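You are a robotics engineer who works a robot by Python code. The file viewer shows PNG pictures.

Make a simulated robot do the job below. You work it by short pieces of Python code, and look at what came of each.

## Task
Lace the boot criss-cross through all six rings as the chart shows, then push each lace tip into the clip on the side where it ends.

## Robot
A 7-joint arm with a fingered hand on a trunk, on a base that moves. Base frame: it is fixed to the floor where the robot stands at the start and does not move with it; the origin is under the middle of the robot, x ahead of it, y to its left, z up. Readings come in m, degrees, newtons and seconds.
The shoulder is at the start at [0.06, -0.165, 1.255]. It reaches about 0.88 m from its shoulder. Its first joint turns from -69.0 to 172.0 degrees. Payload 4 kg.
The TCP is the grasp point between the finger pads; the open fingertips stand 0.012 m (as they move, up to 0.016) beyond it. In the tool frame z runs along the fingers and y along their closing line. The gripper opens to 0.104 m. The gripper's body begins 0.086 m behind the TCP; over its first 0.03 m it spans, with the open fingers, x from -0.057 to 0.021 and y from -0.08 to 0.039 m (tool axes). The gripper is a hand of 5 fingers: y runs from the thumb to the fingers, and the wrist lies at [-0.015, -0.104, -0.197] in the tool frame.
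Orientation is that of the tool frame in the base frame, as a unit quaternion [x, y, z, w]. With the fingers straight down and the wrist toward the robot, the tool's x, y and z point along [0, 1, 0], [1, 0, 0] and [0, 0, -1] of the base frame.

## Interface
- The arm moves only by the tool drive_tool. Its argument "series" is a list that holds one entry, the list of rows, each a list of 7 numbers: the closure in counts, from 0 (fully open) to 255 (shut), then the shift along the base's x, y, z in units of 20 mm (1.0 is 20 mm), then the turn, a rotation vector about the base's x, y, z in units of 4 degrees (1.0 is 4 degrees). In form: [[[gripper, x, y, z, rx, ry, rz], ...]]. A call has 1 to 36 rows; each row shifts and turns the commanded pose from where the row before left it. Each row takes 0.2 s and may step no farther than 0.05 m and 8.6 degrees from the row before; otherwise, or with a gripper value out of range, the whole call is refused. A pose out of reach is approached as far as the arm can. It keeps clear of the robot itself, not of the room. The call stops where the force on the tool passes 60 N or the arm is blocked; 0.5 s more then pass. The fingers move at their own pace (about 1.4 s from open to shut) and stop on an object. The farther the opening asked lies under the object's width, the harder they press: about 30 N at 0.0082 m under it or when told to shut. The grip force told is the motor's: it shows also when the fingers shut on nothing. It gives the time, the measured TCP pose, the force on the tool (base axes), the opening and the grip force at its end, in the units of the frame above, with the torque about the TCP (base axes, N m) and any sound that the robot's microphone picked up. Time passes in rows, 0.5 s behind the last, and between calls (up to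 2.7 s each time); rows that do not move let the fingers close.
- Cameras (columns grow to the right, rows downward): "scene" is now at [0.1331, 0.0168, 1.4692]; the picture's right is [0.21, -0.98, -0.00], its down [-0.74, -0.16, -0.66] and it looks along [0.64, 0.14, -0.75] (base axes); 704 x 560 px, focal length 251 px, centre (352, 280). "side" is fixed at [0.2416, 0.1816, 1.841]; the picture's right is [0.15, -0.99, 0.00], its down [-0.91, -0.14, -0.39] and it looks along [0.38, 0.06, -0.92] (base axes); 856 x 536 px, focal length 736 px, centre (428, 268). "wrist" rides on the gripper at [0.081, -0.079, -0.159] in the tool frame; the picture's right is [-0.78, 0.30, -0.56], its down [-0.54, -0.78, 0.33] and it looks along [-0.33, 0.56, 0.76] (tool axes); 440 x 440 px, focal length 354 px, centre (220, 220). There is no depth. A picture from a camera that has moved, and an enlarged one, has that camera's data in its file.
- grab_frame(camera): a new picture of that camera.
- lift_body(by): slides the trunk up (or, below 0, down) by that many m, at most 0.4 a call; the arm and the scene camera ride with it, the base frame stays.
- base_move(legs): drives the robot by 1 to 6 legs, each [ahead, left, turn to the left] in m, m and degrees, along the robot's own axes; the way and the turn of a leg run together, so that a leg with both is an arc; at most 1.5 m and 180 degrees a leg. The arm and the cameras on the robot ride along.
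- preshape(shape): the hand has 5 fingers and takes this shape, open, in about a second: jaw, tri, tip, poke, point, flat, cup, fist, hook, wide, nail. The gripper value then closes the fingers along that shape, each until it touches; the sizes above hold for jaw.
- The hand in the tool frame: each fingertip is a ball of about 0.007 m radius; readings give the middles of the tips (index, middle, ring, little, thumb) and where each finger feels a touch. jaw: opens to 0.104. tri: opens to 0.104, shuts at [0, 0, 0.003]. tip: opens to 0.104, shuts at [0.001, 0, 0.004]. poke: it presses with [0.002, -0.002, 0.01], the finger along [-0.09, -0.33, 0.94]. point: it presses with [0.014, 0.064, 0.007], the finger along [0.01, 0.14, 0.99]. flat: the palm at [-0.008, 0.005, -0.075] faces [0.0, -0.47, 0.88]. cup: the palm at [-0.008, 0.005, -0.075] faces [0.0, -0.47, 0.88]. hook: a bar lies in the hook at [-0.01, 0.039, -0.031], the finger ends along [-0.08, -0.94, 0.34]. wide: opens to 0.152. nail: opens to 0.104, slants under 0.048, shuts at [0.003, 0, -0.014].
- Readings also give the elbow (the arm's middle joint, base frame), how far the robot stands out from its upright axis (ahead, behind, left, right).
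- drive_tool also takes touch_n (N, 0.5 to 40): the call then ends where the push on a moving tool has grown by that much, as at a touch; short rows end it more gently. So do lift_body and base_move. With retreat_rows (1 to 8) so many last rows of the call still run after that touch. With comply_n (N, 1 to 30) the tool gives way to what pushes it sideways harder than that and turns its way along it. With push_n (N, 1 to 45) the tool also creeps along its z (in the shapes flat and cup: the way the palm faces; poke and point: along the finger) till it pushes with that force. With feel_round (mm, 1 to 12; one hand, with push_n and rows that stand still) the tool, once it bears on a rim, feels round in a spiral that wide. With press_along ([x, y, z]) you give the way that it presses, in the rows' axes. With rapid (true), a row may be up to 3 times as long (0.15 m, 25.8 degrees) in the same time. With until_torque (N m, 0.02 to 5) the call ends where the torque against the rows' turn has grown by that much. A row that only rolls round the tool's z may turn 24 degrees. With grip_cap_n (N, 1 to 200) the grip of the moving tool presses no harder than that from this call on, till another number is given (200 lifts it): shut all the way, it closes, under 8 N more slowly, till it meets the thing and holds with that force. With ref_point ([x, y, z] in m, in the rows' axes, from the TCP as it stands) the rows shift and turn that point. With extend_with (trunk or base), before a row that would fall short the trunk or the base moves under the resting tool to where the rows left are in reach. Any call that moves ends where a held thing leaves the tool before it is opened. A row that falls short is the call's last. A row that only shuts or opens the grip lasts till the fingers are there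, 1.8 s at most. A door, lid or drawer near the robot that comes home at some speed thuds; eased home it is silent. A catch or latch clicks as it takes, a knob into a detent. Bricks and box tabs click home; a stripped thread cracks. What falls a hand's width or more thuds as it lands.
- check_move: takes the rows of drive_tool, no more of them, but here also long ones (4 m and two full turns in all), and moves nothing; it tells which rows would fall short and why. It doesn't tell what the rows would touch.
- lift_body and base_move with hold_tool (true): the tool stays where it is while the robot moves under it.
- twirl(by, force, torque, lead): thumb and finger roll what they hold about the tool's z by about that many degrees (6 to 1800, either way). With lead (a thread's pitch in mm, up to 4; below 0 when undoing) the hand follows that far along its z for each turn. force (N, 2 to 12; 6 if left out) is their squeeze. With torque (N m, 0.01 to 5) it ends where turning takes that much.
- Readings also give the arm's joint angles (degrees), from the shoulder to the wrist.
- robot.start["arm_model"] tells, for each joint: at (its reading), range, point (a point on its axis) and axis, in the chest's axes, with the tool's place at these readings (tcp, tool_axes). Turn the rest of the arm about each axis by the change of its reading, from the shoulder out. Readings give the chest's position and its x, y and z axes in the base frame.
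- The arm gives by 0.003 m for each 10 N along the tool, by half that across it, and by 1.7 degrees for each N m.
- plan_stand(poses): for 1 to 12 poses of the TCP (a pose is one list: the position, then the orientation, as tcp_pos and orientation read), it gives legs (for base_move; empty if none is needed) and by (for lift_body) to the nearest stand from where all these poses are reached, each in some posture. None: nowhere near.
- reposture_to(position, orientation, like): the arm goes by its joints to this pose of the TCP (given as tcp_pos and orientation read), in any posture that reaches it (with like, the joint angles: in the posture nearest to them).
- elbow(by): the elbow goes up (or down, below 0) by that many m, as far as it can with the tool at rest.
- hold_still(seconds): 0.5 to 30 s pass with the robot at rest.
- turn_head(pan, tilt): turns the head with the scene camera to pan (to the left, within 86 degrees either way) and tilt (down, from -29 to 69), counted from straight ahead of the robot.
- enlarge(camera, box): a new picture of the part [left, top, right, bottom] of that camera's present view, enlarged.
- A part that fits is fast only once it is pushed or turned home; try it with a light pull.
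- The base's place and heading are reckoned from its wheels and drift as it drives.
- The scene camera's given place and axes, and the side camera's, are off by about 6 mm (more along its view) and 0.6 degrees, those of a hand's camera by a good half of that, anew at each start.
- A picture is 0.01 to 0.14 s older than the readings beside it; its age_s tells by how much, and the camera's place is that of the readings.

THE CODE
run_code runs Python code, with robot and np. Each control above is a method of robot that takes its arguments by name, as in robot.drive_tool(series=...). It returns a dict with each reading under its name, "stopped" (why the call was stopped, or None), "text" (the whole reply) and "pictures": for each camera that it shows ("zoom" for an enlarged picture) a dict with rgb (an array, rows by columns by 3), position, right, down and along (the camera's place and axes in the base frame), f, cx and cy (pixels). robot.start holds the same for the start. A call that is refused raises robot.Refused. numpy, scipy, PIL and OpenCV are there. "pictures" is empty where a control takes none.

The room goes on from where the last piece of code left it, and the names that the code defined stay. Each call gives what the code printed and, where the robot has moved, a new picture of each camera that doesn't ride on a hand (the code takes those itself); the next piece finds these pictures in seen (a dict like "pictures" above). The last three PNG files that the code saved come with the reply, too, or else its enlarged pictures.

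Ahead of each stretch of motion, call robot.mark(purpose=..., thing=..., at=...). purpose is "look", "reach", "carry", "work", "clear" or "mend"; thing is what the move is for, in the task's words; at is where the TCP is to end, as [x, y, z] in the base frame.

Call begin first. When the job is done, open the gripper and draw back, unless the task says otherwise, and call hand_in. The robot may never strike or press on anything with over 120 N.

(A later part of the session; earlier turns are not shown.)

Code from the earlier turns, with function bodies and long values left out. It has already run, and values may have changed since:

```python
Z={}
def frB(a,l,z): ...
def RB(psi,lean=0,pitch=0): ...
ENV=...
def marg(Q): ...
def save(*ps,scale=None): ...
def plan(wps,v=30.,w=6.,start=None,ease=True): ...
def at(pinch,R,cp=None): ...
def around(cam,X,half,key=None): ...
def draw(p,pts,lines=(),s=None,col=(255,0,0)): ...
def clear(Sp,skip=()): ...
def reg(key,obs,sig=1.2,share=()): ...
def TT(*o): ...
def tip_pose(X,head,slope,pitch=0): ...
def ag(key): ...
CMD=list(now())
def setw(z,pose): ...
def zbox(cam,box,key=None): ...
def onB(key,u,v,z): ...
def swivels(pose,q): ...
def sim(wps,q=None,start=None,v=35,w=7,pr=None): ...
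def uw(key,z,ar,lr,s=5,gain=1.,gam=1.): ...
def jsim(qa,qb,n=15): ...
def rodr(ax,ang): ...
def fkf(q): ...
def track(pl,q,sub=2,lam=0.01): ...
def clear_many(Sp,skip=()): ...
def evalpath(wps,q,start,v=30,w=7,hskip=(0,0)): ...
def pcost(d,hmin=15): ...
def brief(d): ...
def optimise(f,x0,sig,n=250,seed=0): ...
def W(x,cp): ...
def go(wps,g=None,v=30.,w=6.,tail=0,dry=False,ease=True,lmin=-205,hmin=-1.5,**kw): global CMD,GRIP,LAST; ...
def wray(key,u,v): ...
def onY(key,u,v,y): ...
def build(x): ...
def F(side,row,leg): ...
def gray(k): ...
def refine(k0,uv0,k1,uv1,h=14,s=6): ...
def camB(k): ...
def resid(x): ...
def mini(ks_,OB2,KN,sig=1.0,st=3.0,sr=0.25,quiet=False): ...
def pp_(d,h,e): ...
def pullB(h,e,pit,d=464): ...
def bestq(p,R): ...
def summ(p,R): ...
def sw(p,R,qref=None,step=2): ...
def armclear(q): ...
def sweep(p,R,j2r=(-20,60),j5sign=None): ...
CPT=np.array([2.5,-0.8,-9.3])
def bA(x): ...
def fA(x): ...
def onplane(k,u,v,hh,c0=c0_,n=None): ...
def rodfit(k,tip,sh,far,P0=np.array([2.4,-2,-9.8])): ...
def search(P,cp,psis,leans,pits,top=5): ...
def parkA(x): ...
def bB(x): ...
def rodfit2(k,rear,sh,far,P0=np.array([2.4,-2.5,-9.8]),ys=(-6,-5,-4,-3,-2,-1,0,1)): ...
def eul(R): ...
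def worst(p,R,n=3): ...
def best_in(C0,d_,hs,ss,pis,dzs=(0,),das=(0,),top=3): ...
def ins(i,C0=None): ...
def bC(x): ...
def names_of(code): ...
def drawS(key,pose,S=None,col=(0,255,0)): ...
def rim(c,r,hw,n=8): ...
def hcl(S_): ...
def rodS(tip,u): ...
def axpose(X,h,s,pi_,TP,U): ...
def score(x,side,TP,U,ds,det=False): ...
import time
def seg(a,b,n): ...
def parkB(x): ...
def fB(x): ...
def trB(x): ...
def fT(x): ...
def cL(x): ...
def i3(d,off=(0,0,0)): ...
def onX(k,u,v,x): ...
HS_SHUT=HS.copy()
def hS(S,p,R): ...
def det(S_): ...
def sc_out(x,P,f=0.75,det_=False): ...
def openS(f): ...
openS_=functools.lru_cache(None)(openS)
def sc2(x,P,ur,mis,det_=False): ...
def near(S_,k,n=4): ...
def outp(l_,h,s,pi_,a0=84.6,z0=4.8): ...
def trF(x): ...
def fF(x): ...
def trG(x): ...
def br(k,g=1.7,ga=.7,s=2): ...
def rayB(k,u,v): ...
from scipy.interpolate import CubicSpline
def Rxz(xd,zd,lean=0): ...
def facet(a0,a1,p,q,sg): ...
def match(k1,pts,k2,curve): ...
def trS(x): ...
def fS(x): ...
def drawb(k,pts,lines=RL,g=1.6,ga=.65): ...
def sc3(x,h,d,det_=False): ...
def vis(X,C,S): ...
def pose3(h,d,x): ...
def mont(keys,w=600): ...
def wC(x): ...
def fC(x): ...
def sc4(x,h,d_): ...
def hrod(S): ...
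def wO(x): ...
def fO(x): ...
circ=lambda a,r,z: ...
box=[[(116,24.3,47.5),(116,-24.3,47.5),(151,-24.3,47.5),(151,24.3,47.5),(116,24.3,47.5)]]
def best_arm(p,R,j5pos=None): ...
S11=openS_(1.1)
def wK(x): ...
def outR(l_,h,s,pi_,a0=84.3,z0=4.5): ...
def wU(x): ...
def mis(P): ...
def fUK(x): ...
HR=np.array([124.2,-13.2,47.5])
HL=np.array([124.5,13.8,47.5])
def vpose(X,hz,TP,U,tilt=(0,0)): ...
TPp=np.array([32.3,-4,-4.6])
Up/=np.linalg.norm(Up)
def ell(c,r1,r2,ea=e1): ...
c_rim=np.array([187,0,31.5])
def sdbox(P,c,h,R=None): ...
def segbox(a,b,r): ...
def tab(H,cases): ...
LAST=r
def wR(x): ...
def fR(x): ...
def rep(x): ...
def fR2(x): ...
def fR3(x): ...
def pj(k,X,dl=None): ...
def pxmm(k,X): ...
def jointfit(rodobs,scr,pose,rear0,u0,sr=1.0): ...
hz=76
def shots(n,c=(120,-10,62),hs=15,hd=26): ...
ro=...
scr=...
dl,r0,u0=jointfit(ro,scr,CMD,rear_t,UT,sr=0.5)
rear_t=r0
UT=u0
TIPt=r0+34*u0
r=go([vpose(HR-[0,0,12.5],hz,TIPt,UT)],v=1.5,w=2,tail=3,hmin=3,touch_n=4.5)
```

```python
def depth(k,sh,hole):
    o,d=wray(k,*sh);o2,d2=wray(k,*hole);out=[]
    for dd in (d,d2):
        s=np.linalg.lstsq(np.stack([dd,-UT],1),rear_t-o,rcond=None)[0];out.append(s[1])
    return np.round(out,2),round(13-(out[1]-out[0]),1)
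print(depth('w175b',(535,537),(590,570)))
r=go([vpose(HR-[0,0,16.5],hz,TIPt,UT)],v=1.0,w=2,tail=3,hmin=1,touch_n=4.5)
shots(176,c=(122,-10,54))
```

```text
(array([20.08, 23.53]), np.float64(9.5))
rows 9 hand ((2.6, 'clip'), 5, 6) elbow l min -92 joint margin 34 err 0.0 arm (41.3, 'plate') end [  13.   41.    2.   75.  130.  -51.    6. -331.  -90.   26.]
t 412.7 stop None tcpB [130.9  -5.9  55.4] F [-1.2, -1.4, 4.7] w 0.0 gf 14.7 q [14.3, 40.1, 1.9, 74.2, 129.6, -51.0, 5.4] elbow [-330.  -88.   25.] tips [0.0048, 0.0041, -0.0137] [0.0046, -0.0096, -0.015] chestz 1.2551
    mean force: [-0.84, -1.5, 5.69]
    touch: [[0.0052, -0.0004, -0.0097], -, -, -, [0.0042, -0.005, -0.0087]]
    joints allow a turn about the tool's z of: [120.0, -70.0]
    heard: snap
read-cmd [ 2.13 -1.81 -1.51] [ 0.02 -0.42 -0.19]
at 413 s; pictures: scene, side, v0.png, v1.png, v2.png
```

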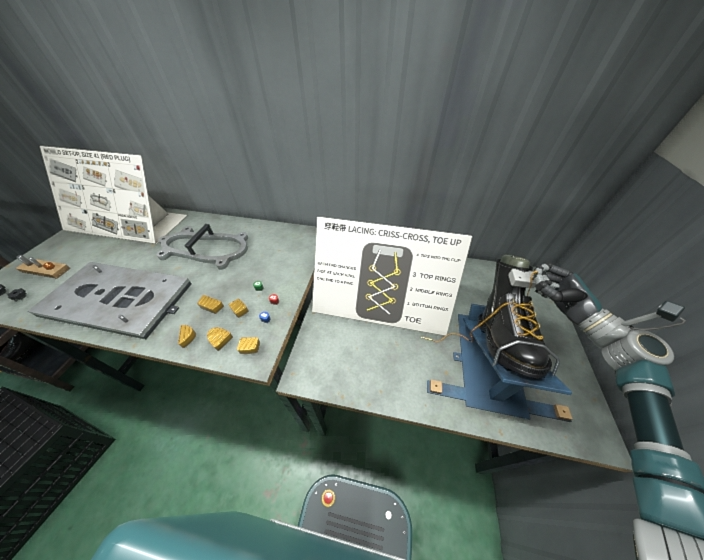

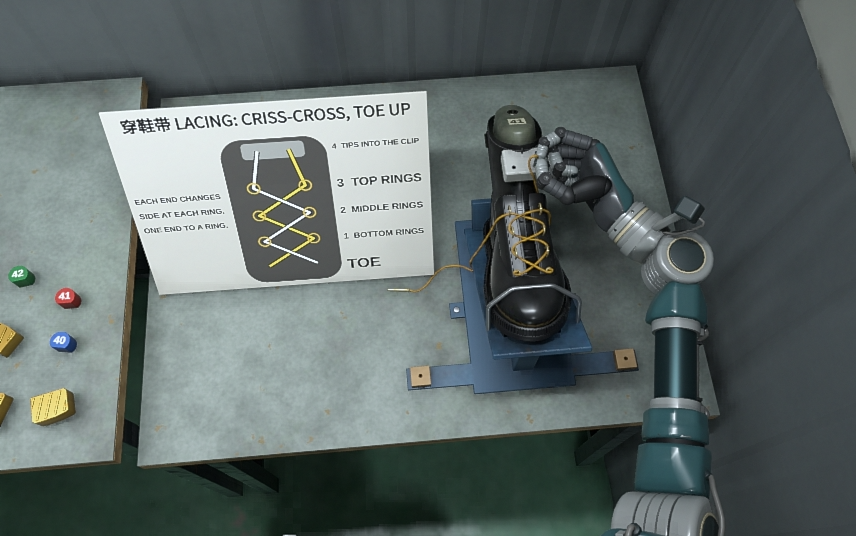

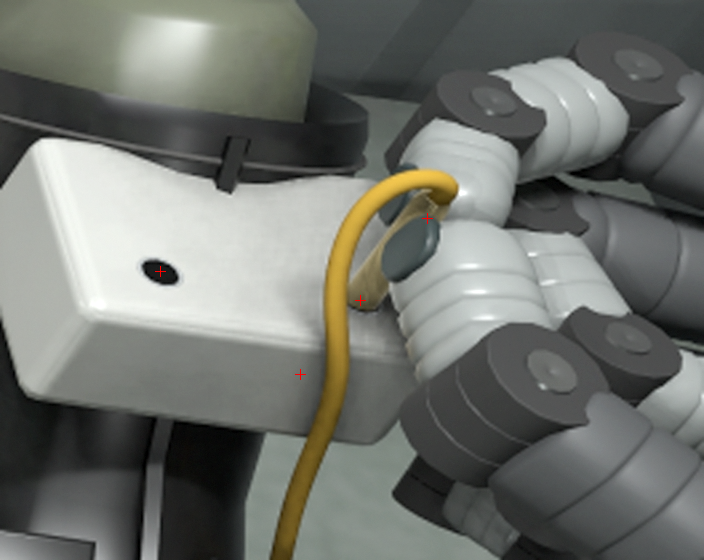

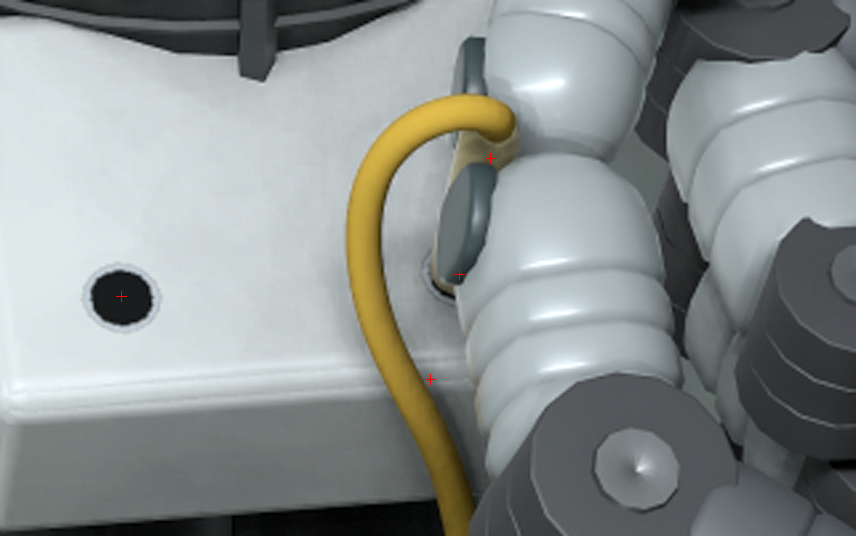

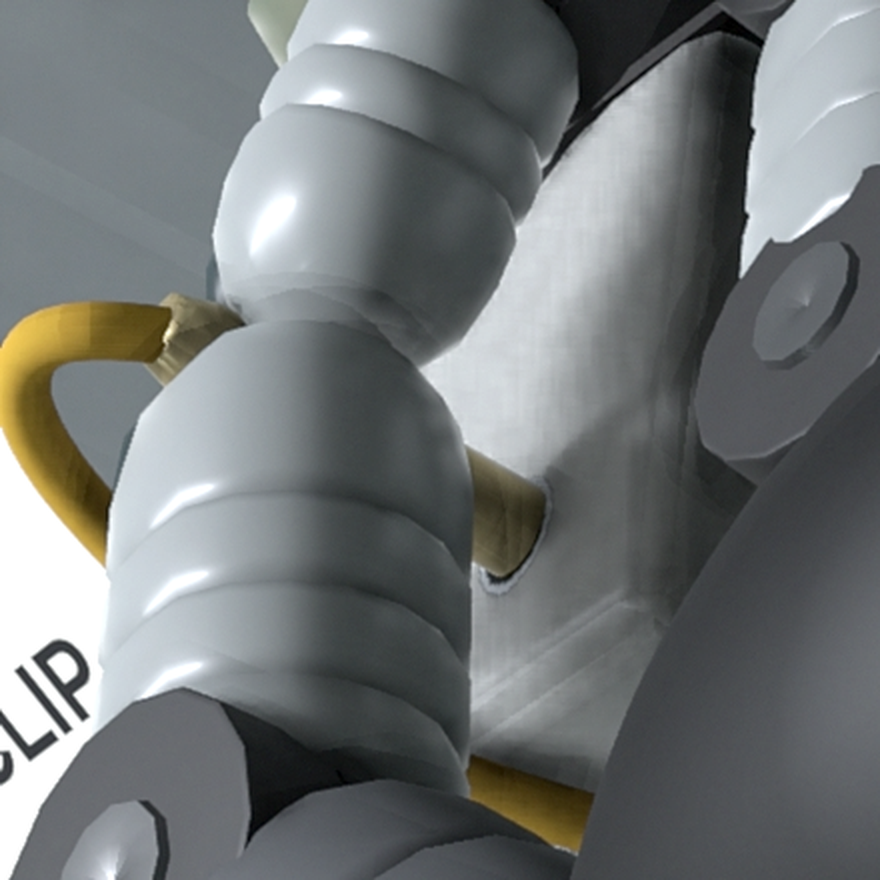

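```python
r=go([vpose(HR-[0,0,18.0],hz,TIPt,UT)],v=0.8,w=2,tail=3,hmin=0,touch_n=3.5)
zbox('wrist',[190,250,270,330],'w177b')
def rear_to_hole(k,rear,hole):
    out=[]
    for uv in (rear,hole):
        o,dd=wray(k,*uv);out.append(np.linalg.lstsq(np.stack([dd,-UT],1),rear_t-o,rcond=None)[0][1])
    return np.round(out,2),round(34-(out[1]-out[0]),1)
print(rear_to_hole('w175b',(167,335),(590,572)),rear_to_hole('w176b',(160,333),(516,536)))
save(br('w177b',1.2,.8))
```

```text
rows 7 hand ((1.1, 'clip'), 3, 4) elbow l min -90 joint margin 34 err 0.0 arm (40.4, 'plate') end [  13.   40.    2.   75.  130.  -51.    6. -331.  -90.   25.]
t 414.3 stop None tcpB [128.9  -6.7  54.7] F [1.0, 0.8, 6.6] w 0.0 gf 14.7 q [14.1, 40.1, 2.1, 74.2, 129.7, -51.2, 5.2] elbow [-330.  -88.   25.] tips [0.0051, 0.0052, -0.0131] [0.0051, -0.0088, -0.0147] chestz 1.2551
    mean force: [0.87, 0.33, 6.35]
    touch: [[0.0032, 0.0011, -0.0086], -, -, -, [0.0054, -0.0052, -0.0091]]
    joints allow a turn about the tool's z of: [120.0, -70.0]
read-cmd [ 0.07 -2.63 -0.71] [ 0.07 -0.49 -0.13]
(array([-1.74, 23.58]), np.float64(8.7)) (array([-2.1 , 19.14]), np.float64(12.8))
at 414 s; pictures: scene, side, v0.png
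```

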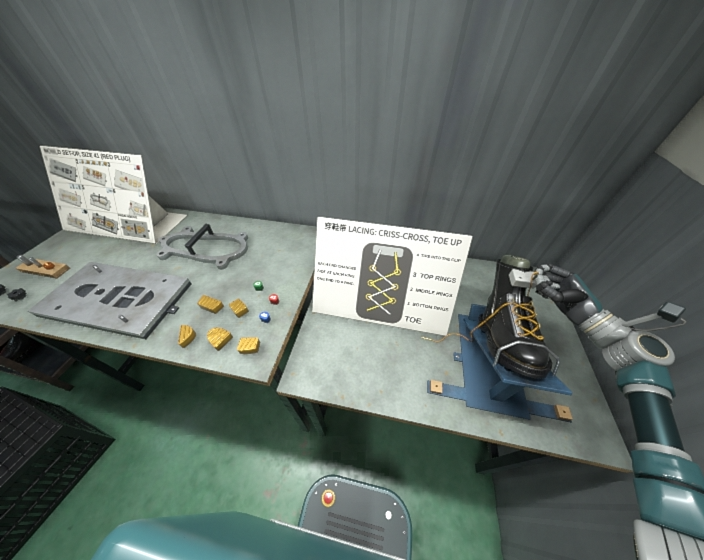

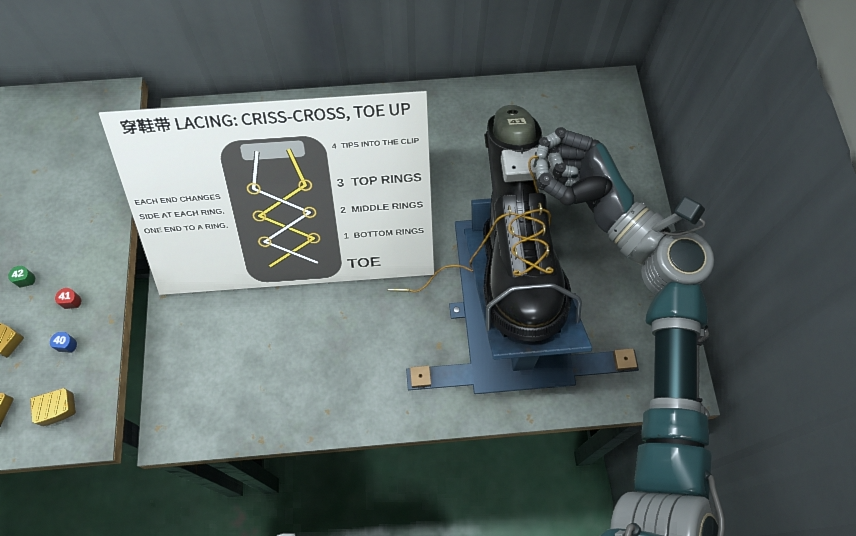

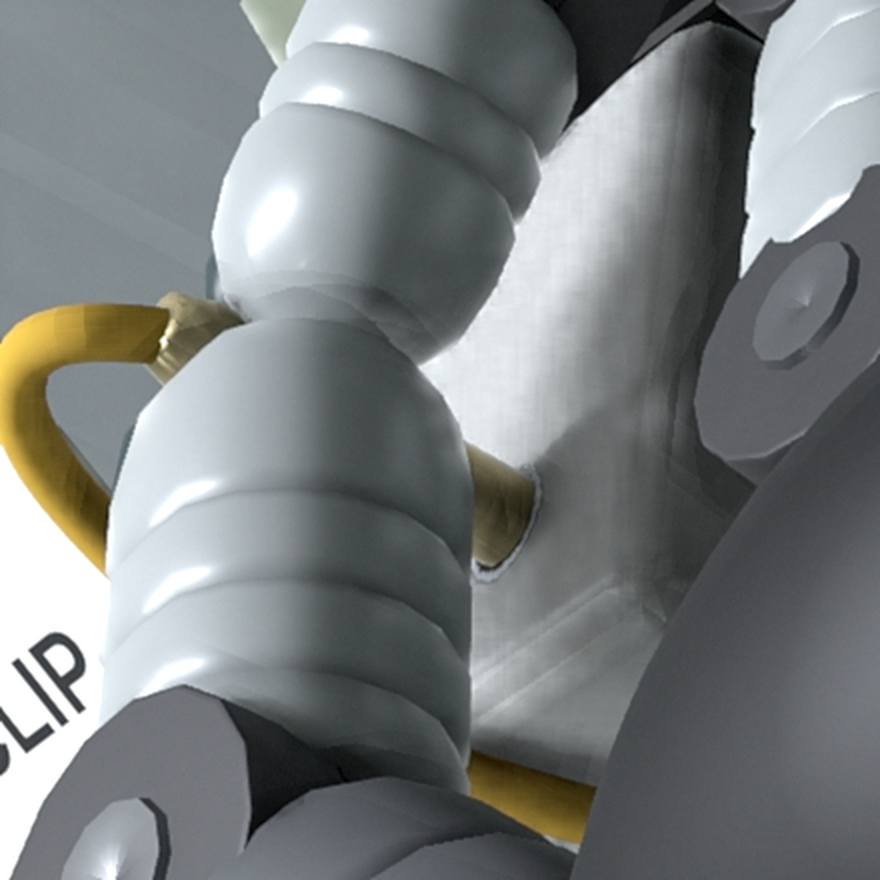

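```python
print(rear_to_hole('w177b',(158,333),(507,526)))
r=go([vpose(HR-[0,0,20.0],hz,TIPt,UT)],v=0.8,w=2,tail=3,hmin=-2,touch_n=3.5)
zbox('wrist',[190,250,270,330],'w178b')
save(br('w178b',1.2,.8))
```

```text
(array([-2.19, 18.47]), np.float64(13.3))
rows 7 hand ((-0.7, 'clip'), 3, 4) elbow l min -89 joint margin 34 err 0.0 arm (39.4, 'plate') end [  13.   40.    2.   75.  130.  -51.    6. -331.  -89.   24.]
t 415.9 stop None tcpB [130.6  -6.7  54.9] F [0.5, -1.2, 6.9] w 0.0 gf 15.5 q [14.1, 40.0, 2.1, 74.0, 129.7, -51.2, 5.1] elbow [-329.  -87.   25.] tips [0.0051, 0.0052, -0.0131] [0.0055, -0.0108, -0.0148] chestz 1.2551
    mean force: [0.6, -0.96, 6.49]
    touch: [[0.0029, -0.0004, -0.0071], -, -, -, [0.0061, -0.0053, -0.0082]]
    joints allow a turn about the tool's z of: [120.0, -70.0]
read-cmd [ 1.81 -2.66  1.49] [ 0.01 -0.71 -0.14]
at 416 s; pictures: scene, side, v0.png
```

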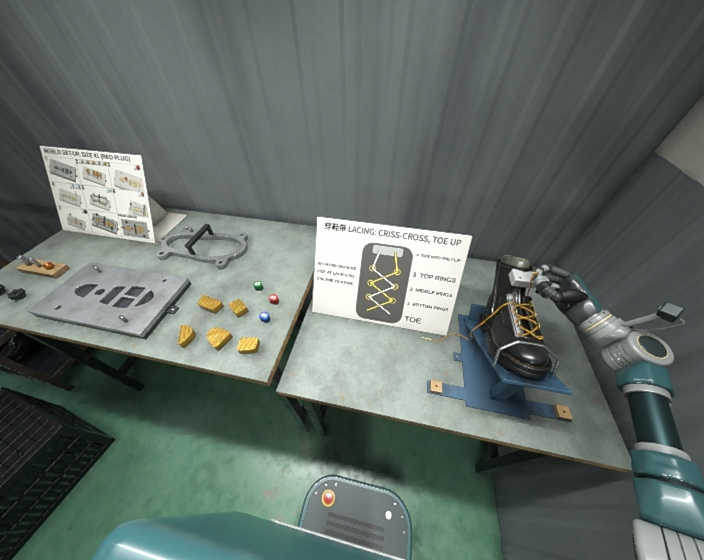

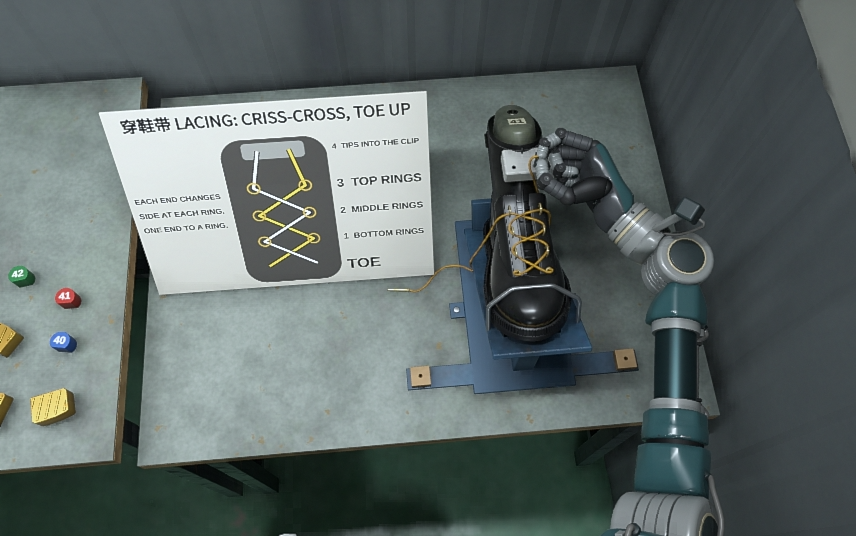

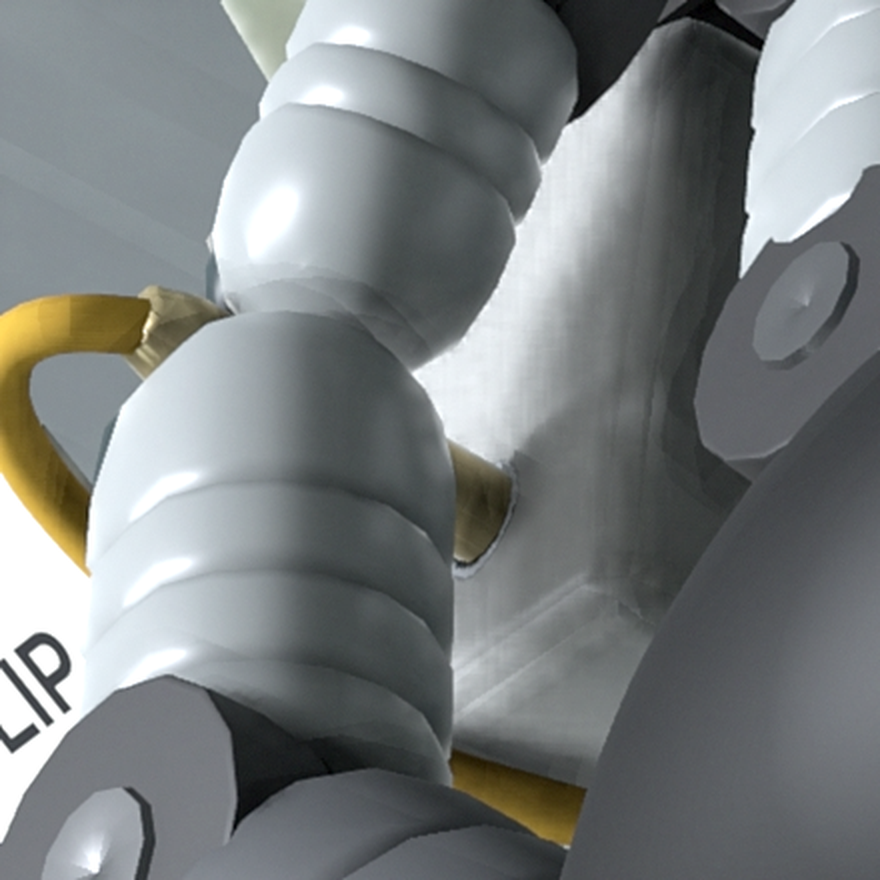

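```python
print(rear_to_hole('w178b',(141,326),(485,519)))
robot.mark(purpose="work", thing="light pull on the lace tip in the right hole of the clip", at=[float(v) for v in frB(*vpose(HR-[0,0,13],hz,TIPt,UT)[0])])
r=go([vpose(HR-[0,0,13.0],hz,TIPt,UT)],v=1.6,w=2,tail=3,hmin=-2)
zbox('wrist',[190,250,270,330],'w179b')
save(br('w179b',1.2,.8))
```

```text
(array([-3.11, 17.25]), np.float64(13.6))
rows 9 hand ((-0.1, 'clip'), 0, 6) elbow l min -91 joint margin 34 err 0.0 arm (39.6, 'plate') end [  13.   41.    2.   75.  130.  -51.    7. -331.  -91.   27.]
t 417.8 stop None tcpB [130.3  -6.   57.8] F [-2.2, -1.3, -5.5] w 0.0 gf 15.2 q [13.9, 40.3, 2.2, 74.9, 129.5, -50.7, 6.0] elbow [-334.  -87.   26.] tips [0.0042, 0.0053, -0.0129] [0.0033, -0.0094, -0.0152] chestz 1.2546
    mean force: [-1.53, -0.7, -4.94]
    touch: [[0.0013, 0.0001, -0.0073], -, -, -, [0.002, -0.0039, -0.0074]]
    joints allow a turn about the tool's z of: [120.0, -70.0]
read-cmd [ 1.48 -1.95 -2.61] [ 0.16 -0.33 -0.18]
at 418 s; pictures: scene, side, v0.png
```

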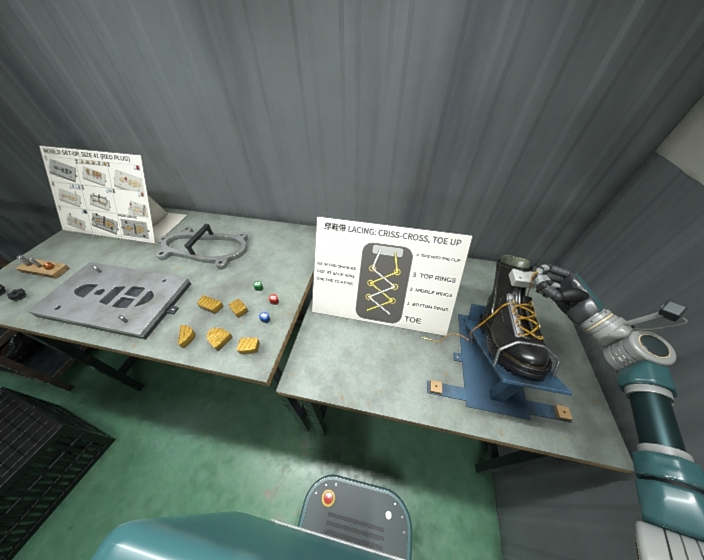

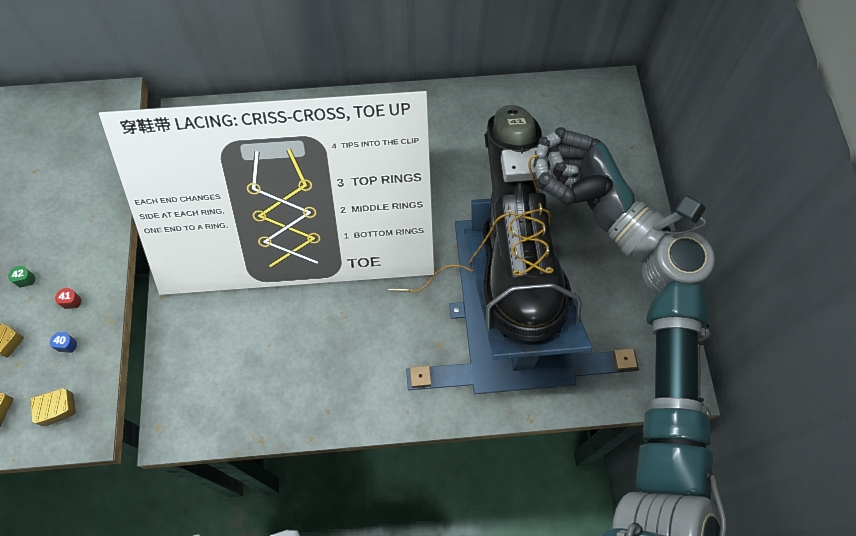

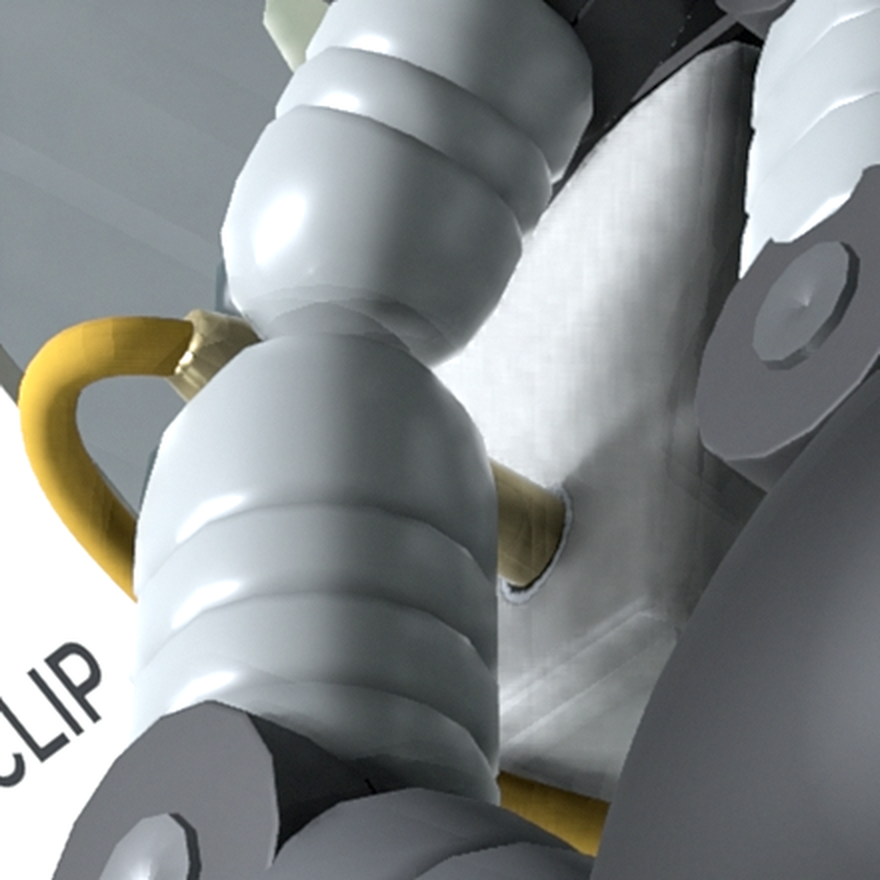

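```python
print(rear_to_hole('w179b',(185,348),(537,543)))
pn=vpose(HR-[0,0,15],hz,TIPt,UT)
for f in (0.6,0.8,1.1):
    print(f,[clear(hS(openS_(f),pn[0]+np.array([0,0,dz])-pn[1][:,2]*b,pn[1])) for b,dz in ((0,1.5),(0,3),(6,4),(14,6),(25,10))])
around('scene',(80,-30,-40),60,'s180');around('side',(80,-30,-40),90,'d180');save(br('s180',1.3,.75),br('d180',1.3,.75))
```

```text
(array([-0.63, 20.32]), np.float64(13.1))
0.6 [(3.5, 'clip'), (3.7, 'clip'), (8.9, 'clip'), (11.6, 'clip'), (19.5, 'clip')]
0.8 [(3.5, 'clip'), (3.7, 'clip'), (8.9, 'clip'), (11.8, 'clip'), (19.7, 'clip')]
1.1 [(3.5, 'clip'), (3.7, 'clip'), (8.9, 'clip'), (12.2, 'clip'), (20.0, 'clip')]
at 418 s; pictures: v0.png, v1.png
```

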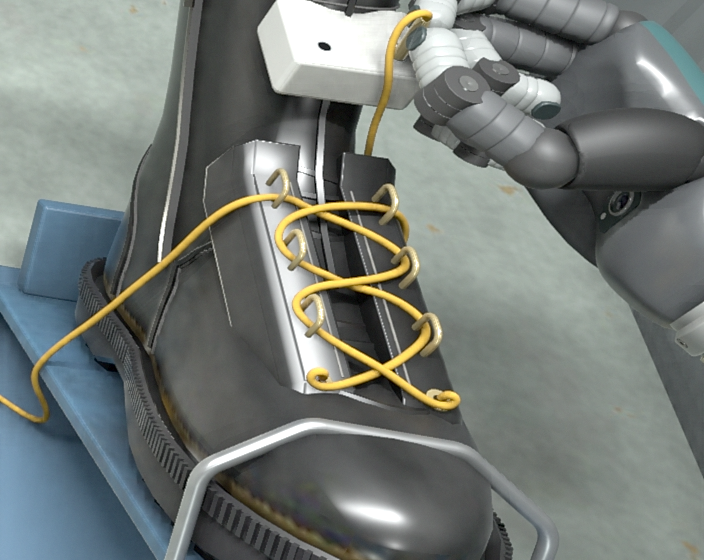

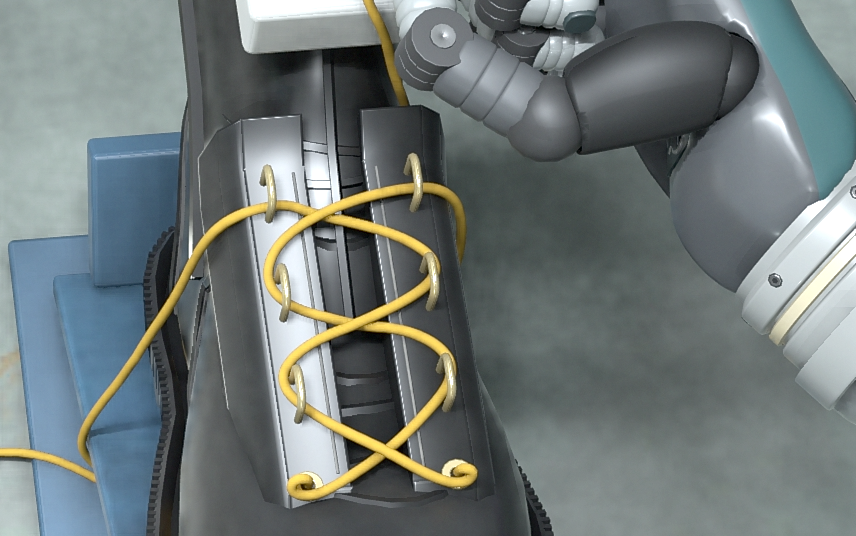

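```python
around('side',(75,140,-199),45,'d181');around('scene',(75,140,-190),28,'s181')
c,h,Rm=ENV['chart'];cs=[c+Rm@(h*np.array([-1,sy,sz])) for sy,sz in ((-1,1),(-1,-1),(1,-1))];print(np.round(cs,1))
save(drawb('d181',[],[cs],1.2,.8),drawb('s181',[],[cs],1.2,.8))
```

```text
[[ 237.5  114.9   67.8]
 [  83.5  114.9 -192.5]
 [  83.5  533.2 -192.5]]
at 418 s; pictures: v0.png, v1.png
```

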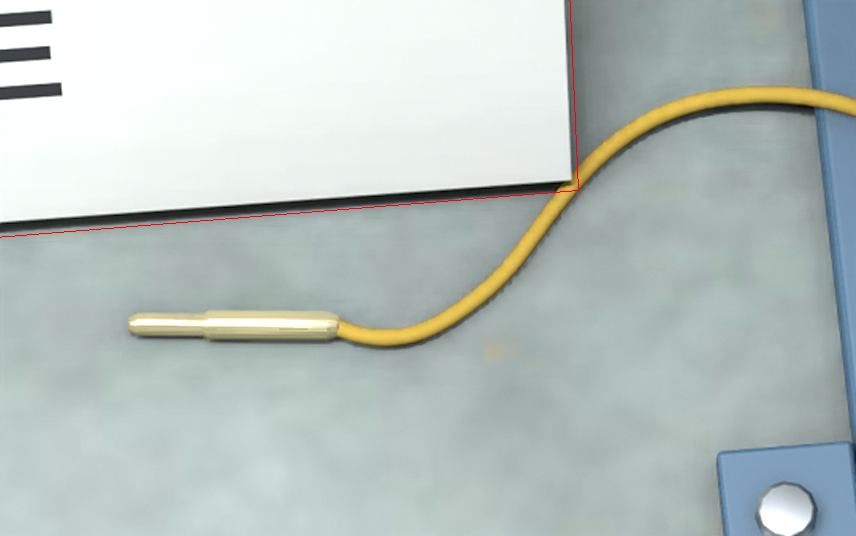

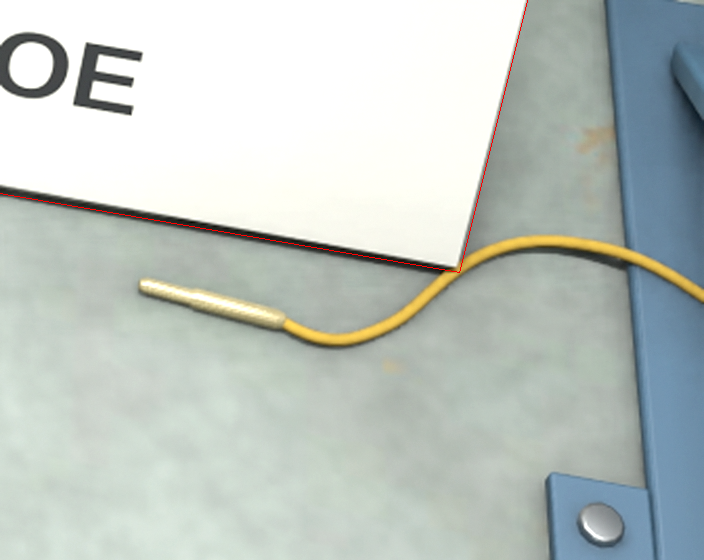

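```python
rB=onB('d181',338,326,-199);tB=onB('d181',128,324,-199);uB=(tB-rB)/np.linalg.norm(tB-rB);print(rB,tB,np.degrees(np.arctan2(uB[1],uB[0])),TT(('d181',338,326),('s181',284,321)))
print('corner',TT(('d181',571,180),('s181',459,268)),'edge',[onB('d181',u_,v_,-194) for u_,v_ in ((571,180),(300,200),(0,222))])
PB=rB+4.8*uB;PB[2]=-198.8
for psi in (-10,-30,-40,-50,-60,-70,-90):
    print(psi,[clear(hS(S11,*at(PB+[0,0,0],RB(psi,ln,pi_),CPT)),('table',)) for ln,pi_ in ((-3,2),(-8,2),(-3,8),(-10,8))],(lambda b:None if b is None else (round(b[1]),round(b[2]),np.round(b[3]).astype(int).tolist()))(best_arm(*at(PB,RB(psi,-5,2),CPT))))
for da in (0,-5,-10,-15,-20,-25):
    print(da,[clear(hS(S11,*at(PB+[da,0,0],RB(psi,-4,2),CPT)),('table',))[0] for psi in (10,0,-10,-20,-30,-40)])
```

```text
[  65.9  155.6 -199. ] [  69.2  189.4 -199. ] 84.42370671502009 (array([  64.2,  155.4, -195.3]), [0.0004, 0.0004])
corner (array([  84.4,  115.6, -191.4]), [0.0006, 0.0006]) edge [array([  86. ,  115.9, -194. ]), array([  86.4,  160. , -194. ]), array([  86.7,  208.8, -194. ])]
-10 [(-10.0, 'chart'), (-9.9, 'chart'), (-10.3, 'chart'), (-10.4, 'chart')] (27, 24, [4, 4, -7, 98, -3, -64, 19])
-30 [(-10.3, 'chart'), (-10.4, 'chart'), (-8.8, 'chart'), (-7.3, 'chart')] (35, 39, [8, 12, -22, 97, -14, -73, 56])
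-40 [(-10.0, 'chart'), (-8.6, 'chart'), (-5.8, 'chart'), (-4.8, 'chart')] (34, 42, [12, 15, -29, 95, -16, -81, 71])
-50 [(-5.5, 'chart'), (-4.7, 'chart'), (-4.1, 'chart'), (-3.6, 'chart')] (34, 32, [69, 31, -113, 93, 32, -80, 137])
-60 [(-3.8, 'chart'), (-2.9, 'chart'), (-1.6, 'chart'), (-0.3, 'chart')] (29, 40, [70, 27, -114, 90, 38, -85, 143])
-70 [(0.1, 'chart'), (1.0, 'chart'), (2.0, 'chart'), (3.2, 'chart')] (28, 57, [74, 23, -119, 86, -132, 85, -27])
-90 [(5.6, 'chart'), (9.6, 'chart'), (0.7, 'chart'), (10.4, 'chart')] (25, 69, [74, 18, -118, 76, -119, 90, -17])
0 [-11.0, -12.0, -10.0, -11.1, -10.2, -9.7]
-5 [-10.4, -10.2, -10.4, -10.7, -9.1, -5.4]
-10 [-9.4, -9.9, -9.2, -7.4, -4.8, -2.5]
-15 [-7.3, -5.5, -4.9, -3.6, -1.5, 1.8]
-20 [-6.0, -1.2, -0.6, 0.7, 2.8, 6.1]
-25 [-4.5, 3.1, 3.7, 5.0, 7.1, 10.4]
at 418 s; pictures: none, as the robot has not moved
```

```python
ENV['chart']=(ENV['chart'][0]+np.array([2.0,0,0]),ENV['chart'][1],ENV['chart'][2])
CPN=np.array([-2.0,-0.8,-7.2])   # the nails' -x corners, at table level
mid=rB+uB*15
for psi in (-70,-78,-85,-92):
    print(psi,[clear(hS(S11,*at((mid[0]+6.5,mid[1],-200.5),RB(psi,ln,2),CPN)),('table',)) for ln in (-5,-2,1,4)],[worst(*at((mid[0]+6.5,mid[1],-200.5),RB(psi,ln,2),CPN),n=12)[-1] for ln in ()])
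P=at((mid[0]+6.5,mid[1],-200.5),RB(-80,0,2),CPN)
S_=hS(S11,*P);dd=sdbox(S_[:,:3],*ENV['chart'])-S_[:,3];print([(int(i),round(dd[i],1)) for i in np.argsort(dd)[:8]])
for PP in (P,at((36,158,-198.8),RB(8,-4,2),CPT),vpose(HL-[0,0,8],-60,TPp,Up)):
    o=[x for x in sweep(*PP) if -30<x[0][0]<110 and x[0][5]<0];print()
    for q,e_,c in o[::max(1,len(o)//10)]: print(np.round(q),np.round(e_),c,round(marg(q[None])[0]))
```

```text
-70 [(-5.8, 'chart'), (-6.6, 'chart'), (-7.4, 'chart'), (-8.2, 'chart')] []
-78 [(-4.3, 'chart'), (-4.1, 'chart'), (-4.4, 'chart'), (-7.1, 'chart')] []
-85 [(-1.5, 'chart'), (-2.3, 'chart'), (-8.1, 'chart'), (-17.6, 'chart')] []
-92 [(0.1, 'chart'), (-8.1, 'chart'), (-18.0, 'chart'), (-27.9, 'chart')] []
[(78, np.float64(-4.4)), (79, np.float64(-4.1)), (80, np.float64(-3.7)), (1, np.float64(-3.5)), (4, np.float64(-3.3)), (0, np.float64(-3.3)), (77, np.float64(-2.8)), (2, np.float64(-2.6))]

[  87.    5. -145.   74.   83.  -71.  156.] [-70. 113. 238.] (76.4, 'chart') 2
[  83.   10. -134.   74.   74.  -78.  155.] [-76.  85. 214.] (76.4, 'chart') 13
[  77.   14. -123.   74.   65.  -85.  152.] [-87.  62. 185.] (76.4, 'chart') 20
[  71.   18. -112.   74.   56.  -91.  149.] [-101.   45.  155.] (63.5, 'toe') 23
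[  64.   19. -100.   74.   46.  -97.  144.] [-118.   35.  122.] (40.7, 'toe') 18
[  56.   20.  -88.   74.   35. -102.  138.] [-138.   33.   90.] (24.7, 'toe') 13
[  49.   19.  -75.   74.   24. -106.  132.] [-159.   38.   59.] (12.6, 'plate') 9
[  42.   16.  -64.   74.   13. -108.  124.] [-181.   51.   31.] (7.0, 'plate') 7
[  36.   13.  -52.   74.    1. -109.  117.] [-203.   71.    7.] (18.0, 'plate') 6
[  31.    8.  -42.   74.  -11. -108.  109.] [-223.   97.  -12.] (38.9, 'plate') 7
[  27.    2.  -31.   74.  -23. -106.  101.] [-241.  127.  -26.] (63.1, 'plate') 9
[  23.   -4.  -22.   74.  -34. -102.   95.] [-257.  161.  -32.] (76.3, 'chart') 13
[ 21. -11. -12.  74. -44. -98.  89.] [-268.  197.  -32.] (76.2, 'chart') 12
[ 20. -17.  -3.  74. -54. -92.  84.] [-276.  234.  -26.] (76.2, 'chart') 6

[  87.   37. -144.  102.    3.  -38.  124.] [-133.  -65.  243.] (0.7, 'toe') 3
[  79.   44. -131.  102.    8.  -38.  109.] [-161.  -94.  211.] (-6.3, 'plate') 16
[  68.   49. -115.  102.   12.  -40.   94.] [-193. -113.  175.] (-14.1, 'plate') 32
[ 55.  51. -97. 102.  16. -43.  80.] [-225. -121.  137.] (-21.3, 'plate') 42
[ 41.  51. -78. 102.  18. -45.  67.] [-258. -119.   98.] (-27.1, 'plate') 42
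[ 28.  47. -60. 102.  19. -48.  54.] [-290. -107.   60.] (-30.2, 'plate') 42
[ 18.  42. -45. 102.  20. -52.  42.] [-318.  -84.   25.] (-29.4, 'plate') 42
[ 10.  35. -33. 102.  19. -55.  31.] [-343.  -53.   -7.] (-25.1, 'plate') 42
[  5.  27. -22. 102.  18. -58.  20.] [-363.  -14.  -33.] (-19.3, 'plate') 42
[  2.  18. -13. 102.  16. -61.  10.] [-377.   31.  -53.] (-12.5, 'plate') 41
[  1.   9.  -5. 102.  14. -63.  -1.] [-384.   80.  -65.] (-5.0, 'plate') 32
[  1.   0.   3. 102.  11. -66. -11.] [-385.  131.  -69.] (1.8, 'plate') 23
[  2.  -9.  11. 102.   8. -67. -22.] [-378.  182.  -65.] (1.8, 'plate') 14
[  4. -18.  19. 102.   5. -68. -32.] [-365.  229.  -53.] (1.8, 'plate') 5

[ 108.   43. -143.  116.    2.  -84.   50.] [-164.  -95.  337.] (89.8, 'toe') 4
[  98.   50. -128.  116.   -3.  -84.   39.] [-183. -122.  292.] (89.9, 'toe') 19
[  84.   55. -110.  116.   -8.  -83.   29.] [-205. -139.  242.] (76.4, 'wall') 28
[ 67.  57. -89. 116. -12. -81.  18.] [-226. -144.  191.] (71.4, 'wall') 28
[ 49.  55. -68. 116. -17. -78.   8.] [-247. -137.  139.] (68.3, 'toe') 28
[ 35.  50. -50. 116. -20. -75.  -2.] [-267. -119.   90.] (57.6, 'toe') 28
[ 26.  43. -36. 116. -23. -71. -12.] [-284.  -90.   45.] (50.8, 'toe') 28
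[ 19.  34. -25. 116. -26. -67. -22.] [-299.  -52.    7.] (48.6, 'toe') 28
[ 15.  25. -16. 116. -27. -62. -33.] [-309.   -6.  -24.] (48.8, 'plate') 28
[ 13.  15.  -9. 116. -28. -58. -43.] [-316.   46.  -45.] (47.3, 'plate') 28
[ 12.   5.  -2. 116. -27. -53. -55.] [-318.  101.  -56.] (51.8, 'plate') 28
[ 12.  -5.   5. 116. -25. -48. -67.] [-316.  157.  -56.] (61.3, 'plate') 18
[ 14. -14.  12. 116. -22. -44. -80.] [-309.  211.  -45.] (74.5, 'plate') 9
at 418 s; pictures: none, as the robot has not moved
```

```python
cordB=np.array([onB('d181',*p,-199.4) for p in [(338,326),(365,335),(390,338),(420,332),(460,310),(500,275),(540,220),(575,180)]]);print(cordB[:,:2].tolist())
cs=CubicSpline(np.arange(len(cordB)),cordB);CB=np.vstack([np.c_[cs(np.linspace(0.2,7,50)),np.full(50,1.65)],rodS(tB,uB)])
def nails(w):
    xs=np.linspace(-1.4,6.0,6);g=w/2
    return np.vstack([np.c_[xs,np.full(6,y0),np.full(6,z0),np.full(6,0.9)] for y0,z0 in ((-0.8+g+0.9,-8),(-0.8+g+4,-8.3),(-0.8-g-0.9,-8),(-0.8-g-4,-8.3))])
def hand_w(w):
    S=(openS_(w/11.8) if w>0 else HS_SHUT).copy();return np.vstack([S,nails(w)])
def ev(P,psi,ln,pi_,w):
    p,R=at((P[0],P[1],-200.8),RB(psi,ln,pi_),np.array([2.3,-0.8,-7.1]));S=hS(hand_w(w),p,R);S[:,2]+=-201-(S[-24:,2]-0.9).min()
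    ch=(sdbox(S[:,:3],*ENV['chart'])-S[:,3]).min();low=S[S[:,2]-S[:,3]<-195];low=low.copy()
    dd=np.linalg.norm(low[:,None,:3]-CB[None,:,:3],axis=2)-low[:,None,3]-CB[None,:,3]
    return ch,dd.min()
for l_ in (142,147,152,158):
    for psi in (-50,-60,-70,-80):
        best=max(((min(*ev((a_,l_),psi,ln,3,0)),a_,ln) for a_ in np.arange(70,82,1.) for ln in (-4,0,3)))
        print(l_,psi,np.round(best,1),end=' | ')
    print()
for w in (13,17,21):
    for psi in (-40,-50,-60):
        best=max(((min(*ev((a_,l_),psi,-5,pi_,w)),a_,l_,pi_) for a_ in np.arange(61,69,1.) for l_ in (156,159,162) for pi_ in (2,6)))
        print('straddle',w,psi,np.round(best,1),np.round(ev(best[1:3],psi,-5,best[3],w),1))
```

```text
[[66.1, 155.6], [64.1, 151.3], [63.3, 147.3], [63.9, 142.4], [67.1, 135.6], [72.6, 128.6], [81.7, 121.3], [88.2, 115.0]]
142 -50 [-4.2 70.  -4. ] | 142 -60 [-3.2 70.  -4. ] | 142 -70 [-2.2 71.  -4. ] | 142 -80 [-1.1 74.  -4. ] | 
147 -50 [-4.2 70.  -4. ] | 147 -60 [-3.7 70.  -4. ] | 147 -70 [-2.9 73.  -4. ] | 147 -80 [-1.3 74.  -4. ] | 
152 -50 [-4.2 70.  -4. ] | 152 -60 [-4.2 72.  -4. ] | 152 -70 [-3.2 73.  -4. ] | 152 -80 [-1.4 74.   0. ] | 
158 -50 [-4.2 70.  -4. ] | 158 -60 [-4. 70. -4.] | 158 -70 [-3.6 73.  -4. ] | 158 -80 [-1.6 75.  -4. ] | 
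straddle 13 -40 [ -1.4  61.  156.    6. ] [-0.8 -1.4]
straddle 13 -50 [ -0.8  64.  159.    6. ] [-0.8 -0.6]
straddle 13 -60 [ -0.6  65.  156.    6. ] [ 1.6 -0.6]
straddle 17 -40 [ -1.3  61.  162.    6. ] [-1.3 -1. ]
straddle 17 -50 [ -0.2  63.  159.    6. ] [-0.2  0.2]
straddle 17 -60 [  0.5  65.  159.    6. ] [1.5 0.5]
straddle 21 -40 [ -1.8  61.  162.    6. ] [-1.8  0.6]
straddle 21 -50 [  0.3  62.  159.    6. ] [0.3 0.9]
straddle 21 -60 [  1.4  65.  159.    6. ] [1.4 1.9]
at 418 s; pictures: none, as the robot has not moved
```

```python
for w in (8,13):
  for psi in (-80,-88,-96):
    for l_ in (152,157):
        best=max(((min(*ev((a_,l_),psi,ln,pi_,w)),a_,ln,pi_) for a_ in np.arange(72,80,.5) for ln in (-8,-5,-2) for pi_ in (0,2)))
        print(w,psi,l_,np.round(best,1),np.round(ev((best[1],l_),psi,best[2],best[3],w),1))
for a_,psi in ((52,-40),(48,-40),(46,-30),(44,-20),(40,-10)):
    P=at((a_,162,-198.8),RB(psi,-4,2),CPT);b=best_arm(*P);print(a_,psi,clear(hS(S11,*P),('table',)),round(b[1]),round(b[2]),np.round(b[3]))
```

```text
8 -80 152 [-1.1 75.5 -8.   2. ] [-0.9 -1.1]
8 -80 157 [-1.4 76.  -8.   2. ] [-1.4 -1.1]
8 -88 152 [ 0.9 77.  -8.   2. ] [0.9 1.2]
8 -88 157 [ 0.8 77.  -8.   2. ] [0.9 0.8]
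8 -96 152 [ 1.4 75.5 -8.   2. ] [1.8 1.4]
8 -96 157 [ 1.6 76.  -8.   0. ] [1.8 1.6]
13 -80 152 [-1.1 76.  -8.   2. ] [-1.1 -1.1]
13 -80 157 [-1.4 76.  -8.   2. ] [-1.1 -1.4]
13 -88 152 [ 1. 77. -8.  2.] [1.1 1. ]
13 -88 157 [ 0.7 77.  -8.   0. ] [0.7 0.9]
13 -96 152 [ 1.4 75.5 -8.   2. ] [1.4 1.5]
13 -96 157 [ 1.5 76.  -8.   0. ] [1.5 1.6]
52 -40 (2.9, 'chart') 34 55 [  9.  11. -25.  98. -20. -81.  67.]
48 -40 (6.4, 'chart') 34 57 [  8.  12. -26.  99. -20. -81.  67.]
46 -30 (4.8, 'chart') 39 41 [  8.  17. -27. 101. -13. -76.  61.]
44 -20 (4.4, 'chart') 36 38 [  4.  13. -19. 102.  -9. -70.  44.]
40 -10 (6.6, 'chart') 28 31 [  0.   5.  -8. 103.  -4. -65.  20.]
at 418 s; pictures: none, as the robot has not moved
```

```python
ENV['tipR']=(np.array([123,-7,60.]),np.array([8,10,17.]),None)
q_now=np.array(LAST['joint angles'])
pn=vpose(HR-[0,0,15.5],hz,TIPt,UT);back=(pn[0]-pn[1][:,2]*20+np.array([0,0,6]),pn[1])
CPP=np.array([2.3,-0.8,-7.1]);RP=RB(-92,-6,1);hovP=at((72,155,-183),RP,CPP);dnP=at((76,155,-201),RP,CPP);enP=at((56,155,-200.5),RP,CPP)
HS=S11;qb=track(plan([back],8,4,start=pn),q_now)[0][-1,:7];print(np.round(back[0]+back[1]@CPP),np.round(qb))
def wT(x): return W(x,CPP)+[at((58,158,-150),RB(-88,-8,-2),CPP),hovP]
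def fT(x):
    d=evalpath(wT(x),qb,back,v=32,w=8,hskip=(2,4));o2,_=track(plan([dnP,enP],10,4,start=hovP),d['q']);m=min(d['m'],o2[:,10].min())
    return pcost(d,hmin=16)+12*max(0,13-m)+10*max(0,22-np.abs(d['o'][:,5]).min())
x0=np.array([90,-45,95,-15,-70,5, 55,20,70,-30,-35,0, 45,110,-10,-60,-15,-8.])
print(brief(evalpath(wT(x0),qb,back,v=32,w=8,hskip=(2,4))))
t0=time.time();xT,c=optimise(fT,x0,[10,12,12,8,8,8]*3,n=700);print(time.time()-t0,c);print(np.round(xT).reshape(-1,6))
d=evalpath(wT(xT),qb,back,v=32,w=8,hskip=(2,4));print(brief(d));print(np.round(d['o'][::2]));print(np.round(track(plan([dnP,enP],10,4,start=hovP),d['q'])[0][[1,-1]]))
```

```text
[122. -30.  64.] [ 13.  42.   3.  73. 131. -53.   6.]
{'hand': 19.0, 'arm': 13.0, 'el': -207.0, 'm': 1.0, 'err': 0.0, 'step': 27.0, 'L': 701.0, 'q': [44.0, 20.0, -66.0, 78.0, 18.0, -112.0, 139.0], 'elb': [-179.0, 30.0, 42.0], 'n': 20}
35.30825352668762 863.5216842669723
[[ 92. -16. 103.  -8. -83. -12.]
 [ 75.   3.  99. -36. -24. -28.]
 [ 29.  94.   1. -65.   6. -19.]]
{'hand': 16.0, 'arm': 26.0, 'el': -189.0, 'm': 3.0, 'err': 0.0, 'step': 13.0, 'L': 717.0, 'q': [51.0, 22.0, -78.0, 78.0, 31.0, -108.0, 147.0], 'elb': [-156.0, 18.0, 74.0], 'n': 22}
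[[  12.   46.    2.   77.  130.  -52.   11. -340. -111.   43.   34.    0.]
 [  13.   58.   -4.   85.  125.  -54.   25. -350. -156.  100.   39.    0.]
 [  18.   69.  -13.   92.  115.  -51.   41. -354. -184.  157.   49.    0.]
 [  32.   72.  -24.   96.   98.  -60.   57. -336. -188.  184.   48.    0.]
 [  45.   68.  -32.   98.   84.  -77.   68. -301. -179.  186.   38.    0.]
 [  55.   62.  -39.  100.   72.  -93.   78. -264. -164.  186.   22.    0.]
 [  56.   55.  -47.  108.   62. -106.   95. -234. -141.  169.    9.    0.]
 [  62.   47.  -65.  106.   58. -112.  112. -191. -107.  166.    3.    0.]
 [  58.   40.  -70.  105.   47. -112.  128. -177.  -76.  133.    3.    0.]
 [  54.   32.  -75.   97.   37. -111.  141. -166.  -34.  100.    4.    0.]
 [  52.   25.  -78.   83.   31. -109.  147. -159.    6.   77.    6.    0.]]
[[  51.   21.  -79.   75.   30. -106.  147. -156.   24.   71.    9.    0.]
 [  49.   23.  -79.   79.   30. -107.  149. -164.   15.   65.    8.    0.]]
at 418 s; pictures: none, as the robot has not moved
```

```python
def wT(x): return W(x,CPP)+[hovP]
def fT(x):
    d=evalpath(wT(x),qb,back,v=34,w=8.4,hskip=(2,3));o2,_=track(plan([dnP,enP],10,4,start=hovP),d['q']);mm=np.r_[d['o'][:,10],o2[:,10]]
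    return pcost(d,hmin=14)+3*np.maximum(0,12-mm).sum()+10*max(0,22-np.abs(d['o'][:,5]).min())
res=[]
for sd,x0 in enumerate([[90,-30,100,-10,-75,-5, 60,20,85,-20,-35,-20, 35,110,-10,-45,-15,-25, 50,150,-135,-80,-10,-12.],[90,-30,100,0,-70,-10, 60,20,85,0,-20,-10, 35,120,-20,-20,0,0, 45,160,-135,-65,-12,-10.]]):
    t0=time.time();x,c=optimise(fT,np.array(x0),[10,12,12,8,8,8]*4,n=700,seed=sd);res.append((c,x));print(time.time()-t0,c);print(np.round(x).reshape(-1,6))
    d=evalpath(wT(x),qb,back,v=32,w=8,hskip=(2,3));print(brief(d))
```

```text
31.02231740951538 801.9417778304739
[[ 106.  -20.   97.  -14.  -95.   -3.]
 [  98.   30.  120.  -40.  -44.  -48.]
 [  30.  128.    6.  -82.   -7.  -31.]
 [  78.  145. -147.  -91.   -3.  -17.]]
{'hand': 14.0, 'arm': 23.0, 'el': -189.0, 'm': 8.0, 'err': 0.0, 'step': 11.0, 'L': 734.0, 'q': [53.0, 23.0, -81.0, 78.0, 33.0, -107.0, 148.0], 'elb': [-152.0, 17.0, 80.0], 'n': 24}
32.85920739173889 768.3412434948973
[[  94.    3.   99.  -12.  -72.    7.]
 [  87.   38.   80.    2.  -19.   21.]
 [  37.  143.  -35.  -21.  -24.   19.]
 [  45.  156. -124.  -40.  -20.   20.]]
{'hand': 14.0, 'arm': 63.0, 'el': -188.0, 'm': 11.0, 'err': 0.0, 'step': 12.0, 'L': 767.0, 'q': [21.0, -8.0, -14.0, 78.0, -41.0, -104.0, 100.0], 'elb': [-269.0, 183.0, -36.0], 'n': 27}
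at 418 s; pictures: none, as the robot has not moved
```

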